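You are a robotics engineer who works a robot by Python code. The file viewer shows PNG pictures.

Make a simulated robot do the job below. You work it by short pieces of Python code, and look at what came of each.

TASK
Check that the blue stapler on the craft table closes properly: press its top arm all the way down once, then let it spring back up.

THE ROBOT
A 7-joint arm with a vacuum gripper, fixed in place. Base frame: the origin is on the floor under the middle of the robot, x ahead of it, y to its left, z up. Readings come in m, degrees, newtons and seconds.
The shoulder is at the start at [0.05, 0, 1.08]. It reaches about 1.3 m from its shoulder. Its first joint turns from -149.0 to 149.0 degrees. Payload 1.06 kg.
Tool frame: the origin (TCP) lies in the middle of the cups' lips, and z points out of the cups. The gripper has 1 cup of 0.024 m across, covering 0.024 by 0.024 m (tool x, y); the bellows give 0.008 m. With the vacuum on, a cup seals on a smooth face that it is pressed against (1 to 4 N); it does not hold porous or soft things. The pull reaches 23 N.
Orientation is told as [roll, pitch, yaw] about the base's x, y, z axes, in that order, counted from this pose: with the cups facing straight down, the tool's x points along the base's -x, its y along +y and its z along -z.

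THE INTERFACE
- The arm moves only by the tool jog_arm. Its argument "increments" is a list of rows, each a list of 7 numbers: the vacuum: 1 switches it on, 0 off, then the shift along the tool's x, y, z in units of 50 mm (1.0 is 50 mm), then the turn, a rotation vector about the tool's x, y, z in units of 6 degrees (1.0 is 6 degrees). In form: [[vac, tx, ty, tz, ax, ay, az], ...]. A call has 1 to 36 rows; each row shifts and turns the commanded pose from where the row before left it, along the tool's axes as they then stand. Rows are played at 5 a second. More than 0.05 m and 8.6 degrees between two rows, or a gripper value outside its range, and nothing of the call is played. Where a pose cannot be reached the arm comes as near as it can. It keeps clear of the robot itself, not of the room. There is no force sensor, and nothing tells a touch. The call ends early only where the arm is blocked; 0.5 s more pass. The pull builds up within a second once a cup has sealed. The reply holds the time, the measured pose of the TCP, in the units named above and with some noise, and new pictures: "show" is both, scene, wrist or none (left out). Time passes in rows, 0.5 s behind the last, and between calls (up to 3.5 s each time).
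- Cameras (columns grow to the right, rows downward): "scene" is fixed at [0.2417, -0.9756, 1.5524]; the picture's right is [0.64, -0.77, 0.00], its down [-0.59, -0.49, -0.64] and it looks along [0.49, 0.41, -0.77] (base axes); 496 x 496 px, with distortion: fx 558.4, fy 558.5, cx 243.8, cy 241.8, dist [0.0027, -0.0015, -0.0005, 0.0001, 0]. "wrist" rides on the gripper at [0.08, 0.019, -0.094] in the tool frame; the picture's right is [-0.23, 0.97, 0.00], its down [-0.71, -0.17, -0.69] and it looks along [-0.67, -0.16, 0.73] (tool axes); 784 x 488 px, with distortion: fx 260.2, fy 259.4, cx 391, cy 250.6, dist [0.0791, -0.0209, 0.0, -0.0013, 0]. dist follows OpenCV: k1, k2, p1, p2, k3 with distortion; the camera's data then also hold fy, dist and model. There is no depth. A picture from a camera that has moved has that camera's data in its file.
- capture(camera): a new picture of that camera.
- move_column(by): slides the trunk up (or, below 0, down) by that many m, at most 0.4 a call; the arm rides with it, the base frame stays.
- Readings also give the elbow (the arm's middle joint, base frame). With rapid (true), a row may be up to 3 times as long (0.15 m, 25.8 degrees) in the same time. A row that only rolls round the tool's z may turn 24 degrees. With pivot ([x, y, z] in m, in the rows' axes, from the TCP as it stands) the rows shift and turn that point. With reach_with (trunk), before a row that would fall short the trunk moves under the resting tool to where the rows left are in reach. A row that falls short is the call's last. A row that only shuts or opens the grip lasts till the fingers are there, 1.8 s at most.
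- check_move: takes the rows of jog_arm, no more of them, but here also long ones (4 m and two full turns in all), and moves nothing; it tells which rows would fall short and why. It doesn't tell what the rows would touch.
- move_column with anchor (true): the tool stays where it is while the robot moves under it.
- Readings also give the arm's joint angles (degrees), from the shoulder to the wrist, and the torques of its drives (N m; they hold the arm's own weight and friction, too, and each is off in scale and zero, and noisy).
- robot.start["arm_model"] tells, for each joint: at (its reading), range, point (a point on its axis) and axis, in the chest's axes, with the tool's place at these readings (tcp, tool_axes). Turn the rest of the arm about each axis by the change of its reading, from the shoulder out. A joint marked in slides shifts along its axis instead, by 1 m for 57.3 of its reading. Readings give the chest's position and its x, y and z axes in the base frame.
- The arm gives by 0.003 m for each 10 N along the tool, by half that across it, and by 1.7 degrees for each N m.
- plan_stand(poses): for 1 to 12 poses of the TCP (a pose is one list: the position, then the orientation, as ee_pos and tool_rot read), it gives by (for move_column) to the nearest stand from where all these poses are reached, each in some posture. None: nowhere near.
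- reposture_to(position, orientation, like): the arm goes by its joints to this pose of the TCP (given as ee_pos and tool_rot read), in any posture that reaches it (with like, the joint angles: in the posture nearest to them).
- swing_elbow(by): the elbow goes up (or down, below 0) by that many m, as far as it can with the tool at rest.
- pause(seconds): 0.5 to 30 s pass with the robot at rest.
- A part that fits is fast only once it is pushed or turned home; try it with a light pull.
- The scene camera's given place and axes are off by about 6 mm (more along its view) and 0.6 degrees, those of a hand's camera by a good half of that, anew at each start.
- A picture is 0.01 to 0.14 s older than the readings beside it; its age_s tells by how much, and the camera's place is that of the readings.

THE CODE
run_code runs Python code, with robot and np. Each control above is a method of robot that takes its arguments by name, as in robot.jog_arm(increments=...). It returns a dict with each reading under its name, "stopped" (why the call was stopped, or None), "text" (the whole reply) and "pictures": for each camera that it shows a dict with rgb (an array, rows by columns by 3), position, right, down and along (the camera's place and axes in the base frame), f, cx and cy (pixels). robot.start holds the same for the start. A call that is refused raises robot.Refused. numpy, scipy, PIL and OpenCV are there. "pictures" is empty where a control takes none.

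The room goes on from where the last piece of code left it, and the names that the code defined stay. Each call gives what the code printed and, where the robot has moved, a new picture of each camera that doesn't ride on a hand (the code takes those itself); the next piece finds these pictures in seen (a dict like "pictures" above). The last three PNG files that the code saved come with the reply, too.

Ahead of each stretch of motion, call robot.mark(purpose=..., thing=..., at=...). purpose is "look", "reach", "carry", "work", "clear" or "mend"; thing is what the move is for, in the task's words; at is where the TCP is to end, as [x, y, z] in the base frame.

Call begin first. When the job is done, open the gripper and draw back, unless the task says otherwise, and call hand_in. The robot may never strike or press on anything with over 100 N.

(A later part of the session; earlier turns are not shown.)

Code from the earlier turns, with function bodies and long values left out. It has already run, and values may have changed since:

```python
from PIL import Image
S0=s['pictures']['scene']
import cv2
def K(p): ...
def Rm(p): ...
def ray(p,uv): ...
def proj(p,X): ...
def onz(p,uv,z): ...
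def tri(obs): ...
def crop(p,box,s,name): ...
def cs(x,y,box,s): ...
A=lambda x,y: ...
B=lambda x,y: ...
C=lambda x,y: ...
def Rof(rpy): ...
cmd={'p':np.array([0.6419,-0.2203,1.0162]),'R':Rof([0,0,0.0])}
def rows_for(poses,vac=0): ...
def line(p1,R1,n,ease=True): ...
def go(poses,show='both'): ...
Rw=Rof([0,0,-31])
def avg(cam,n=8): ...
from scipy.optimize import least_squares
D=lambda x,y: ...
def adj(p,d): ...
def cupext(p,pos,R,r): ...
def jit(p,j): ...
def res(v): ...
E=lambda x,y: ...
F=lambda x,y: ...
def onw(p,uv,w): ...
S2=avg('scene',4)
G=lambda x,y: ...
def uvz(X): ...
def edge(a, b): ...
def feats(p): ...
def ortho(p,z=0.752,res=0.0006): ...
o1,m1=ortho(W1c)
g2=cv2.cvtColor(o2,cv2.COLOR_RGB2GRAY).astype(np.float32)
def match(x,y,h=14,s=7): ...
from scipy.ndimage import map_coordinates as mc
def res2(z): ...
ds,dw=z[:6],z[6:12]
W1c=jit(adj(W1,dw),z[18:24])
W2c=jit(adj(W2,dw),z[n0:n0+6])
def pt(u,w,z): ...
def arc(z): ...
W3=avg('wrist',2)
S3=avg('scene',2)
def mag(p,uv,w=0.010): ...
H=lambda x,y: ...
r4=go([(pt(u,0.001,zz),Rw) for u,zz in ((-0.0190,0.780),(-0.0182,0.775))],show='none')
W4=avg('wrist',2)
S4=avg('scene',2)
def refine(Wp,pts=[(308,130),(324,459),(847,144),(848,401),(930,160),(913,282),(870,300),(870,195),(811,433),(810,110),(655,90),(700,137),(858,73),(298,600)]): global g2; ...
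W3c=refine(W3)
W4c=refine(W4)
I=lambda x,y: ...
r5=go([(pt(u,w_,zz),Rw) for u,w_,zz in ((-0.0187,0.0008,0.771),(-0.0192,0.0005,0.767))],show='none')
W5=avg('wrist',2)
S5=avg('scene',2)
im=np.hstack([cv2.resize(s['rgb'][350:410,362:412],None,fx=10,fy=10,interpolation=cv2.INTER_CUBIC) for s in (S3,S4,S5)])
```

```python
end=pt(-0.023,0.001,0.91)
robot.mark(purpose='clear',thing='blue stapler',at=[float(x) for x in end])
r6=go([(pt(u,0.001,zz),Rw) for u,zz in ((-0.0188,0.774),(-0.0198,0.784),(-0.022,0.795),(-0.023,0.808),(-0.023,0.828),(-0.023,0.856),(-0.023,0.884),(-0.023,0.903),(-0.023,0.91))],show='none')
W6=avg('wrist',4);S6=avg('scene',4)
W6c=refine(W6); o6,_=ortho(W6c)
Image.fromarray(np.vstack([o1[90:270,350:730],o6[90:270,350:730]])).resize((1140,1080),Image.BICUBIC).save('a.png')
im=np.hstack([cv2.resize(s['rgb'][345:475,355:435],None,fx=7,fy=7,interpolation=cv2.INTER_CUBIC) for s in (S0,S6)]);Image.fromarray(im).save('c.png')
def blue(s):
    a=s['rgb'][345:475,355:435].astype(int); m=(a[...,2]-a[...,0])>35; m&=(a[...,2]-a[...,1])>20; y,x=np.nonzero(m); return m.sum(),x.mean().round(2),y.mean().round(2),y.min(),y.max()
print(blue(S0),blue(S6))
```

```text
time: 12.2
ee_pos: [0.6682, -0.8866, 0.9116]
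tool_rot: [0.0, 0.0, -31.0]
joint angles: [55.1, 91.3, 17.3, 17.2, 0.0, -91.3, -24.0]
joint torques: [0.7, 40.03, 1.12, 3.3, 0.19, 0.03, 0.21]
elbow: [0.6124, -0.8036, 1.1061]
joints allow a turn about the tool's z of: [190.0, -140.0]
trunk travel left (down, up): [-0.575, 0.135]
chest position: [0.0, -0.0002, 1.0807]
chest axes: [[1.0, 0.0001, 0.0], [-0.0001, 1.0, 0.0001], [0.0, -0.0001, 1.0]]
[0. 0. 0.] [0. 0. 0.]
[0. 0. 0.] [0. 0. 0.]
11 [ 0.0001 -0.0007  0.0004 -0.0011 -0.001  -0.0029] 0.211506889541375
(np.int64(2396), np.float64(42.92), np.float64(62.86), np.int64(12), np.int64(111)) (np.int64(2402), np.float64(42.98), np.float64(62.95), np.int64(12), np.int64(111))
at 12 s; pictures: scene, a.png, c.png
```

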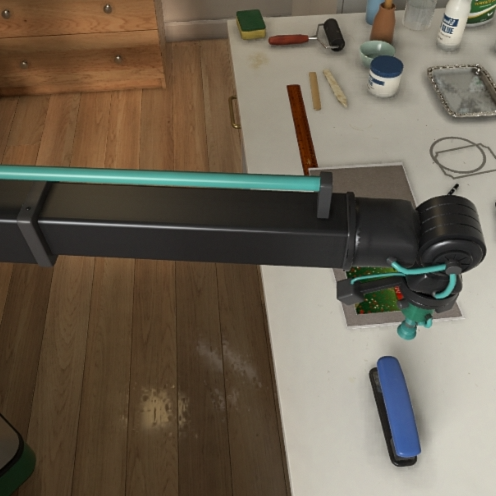

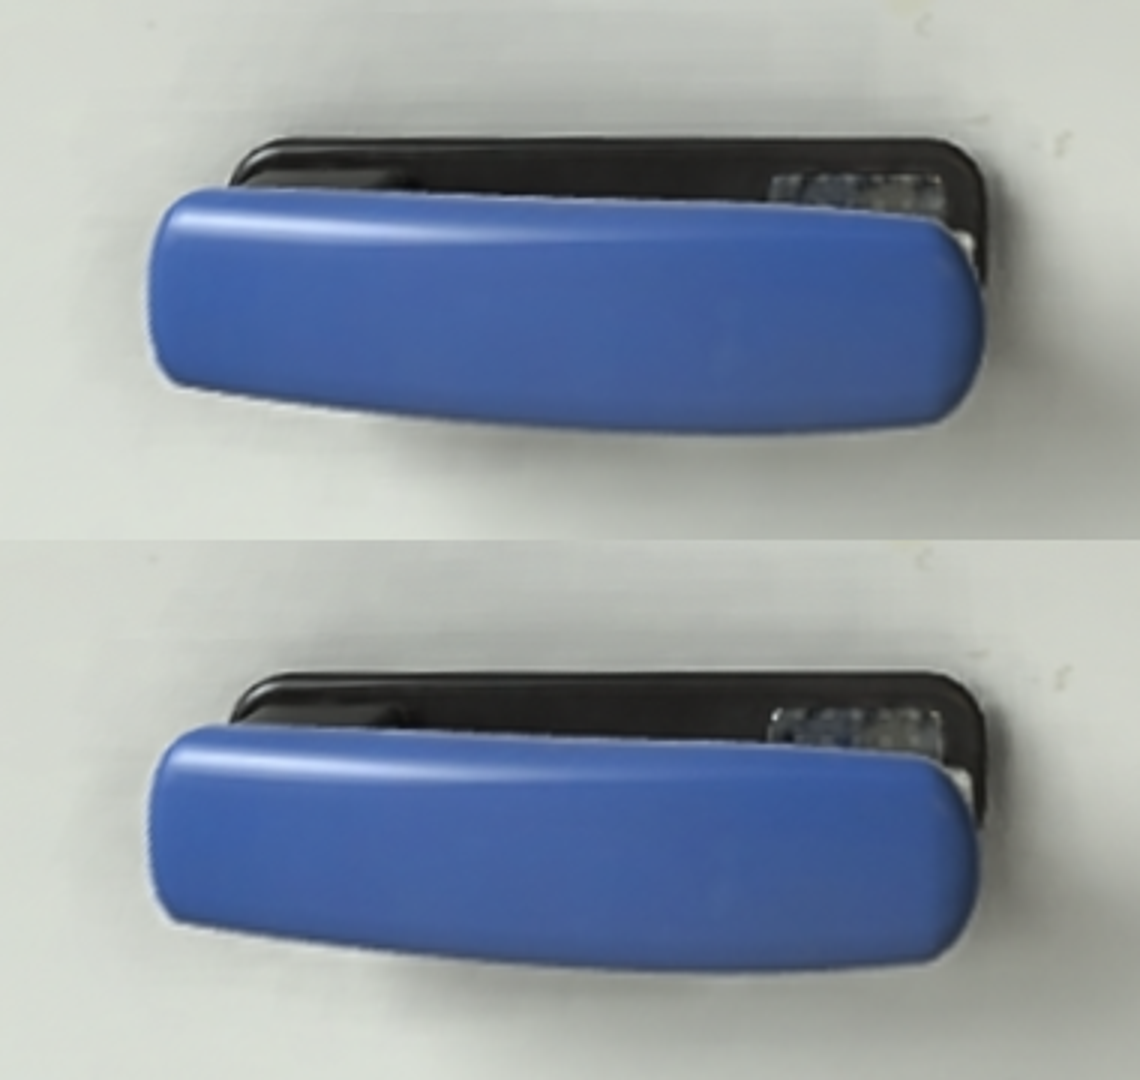

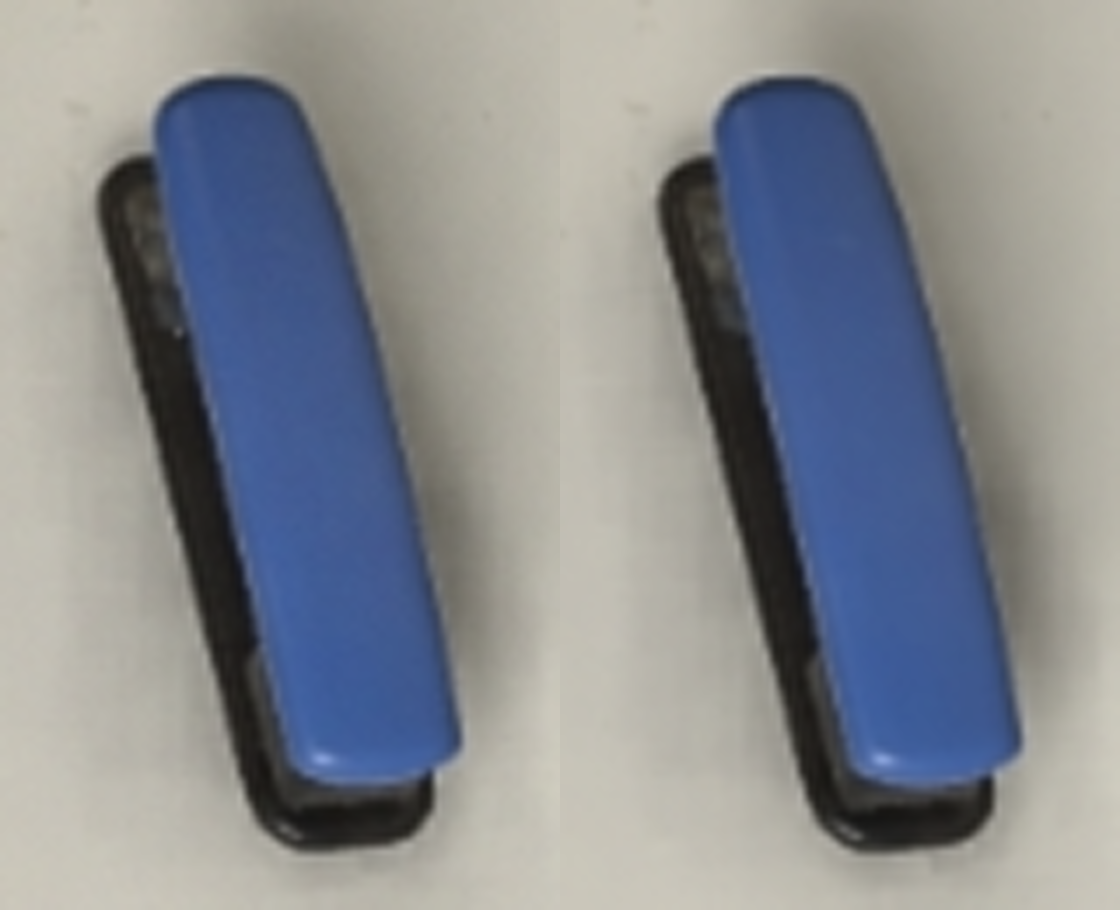

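Request:
hand_in()

```text
Handed in.
```

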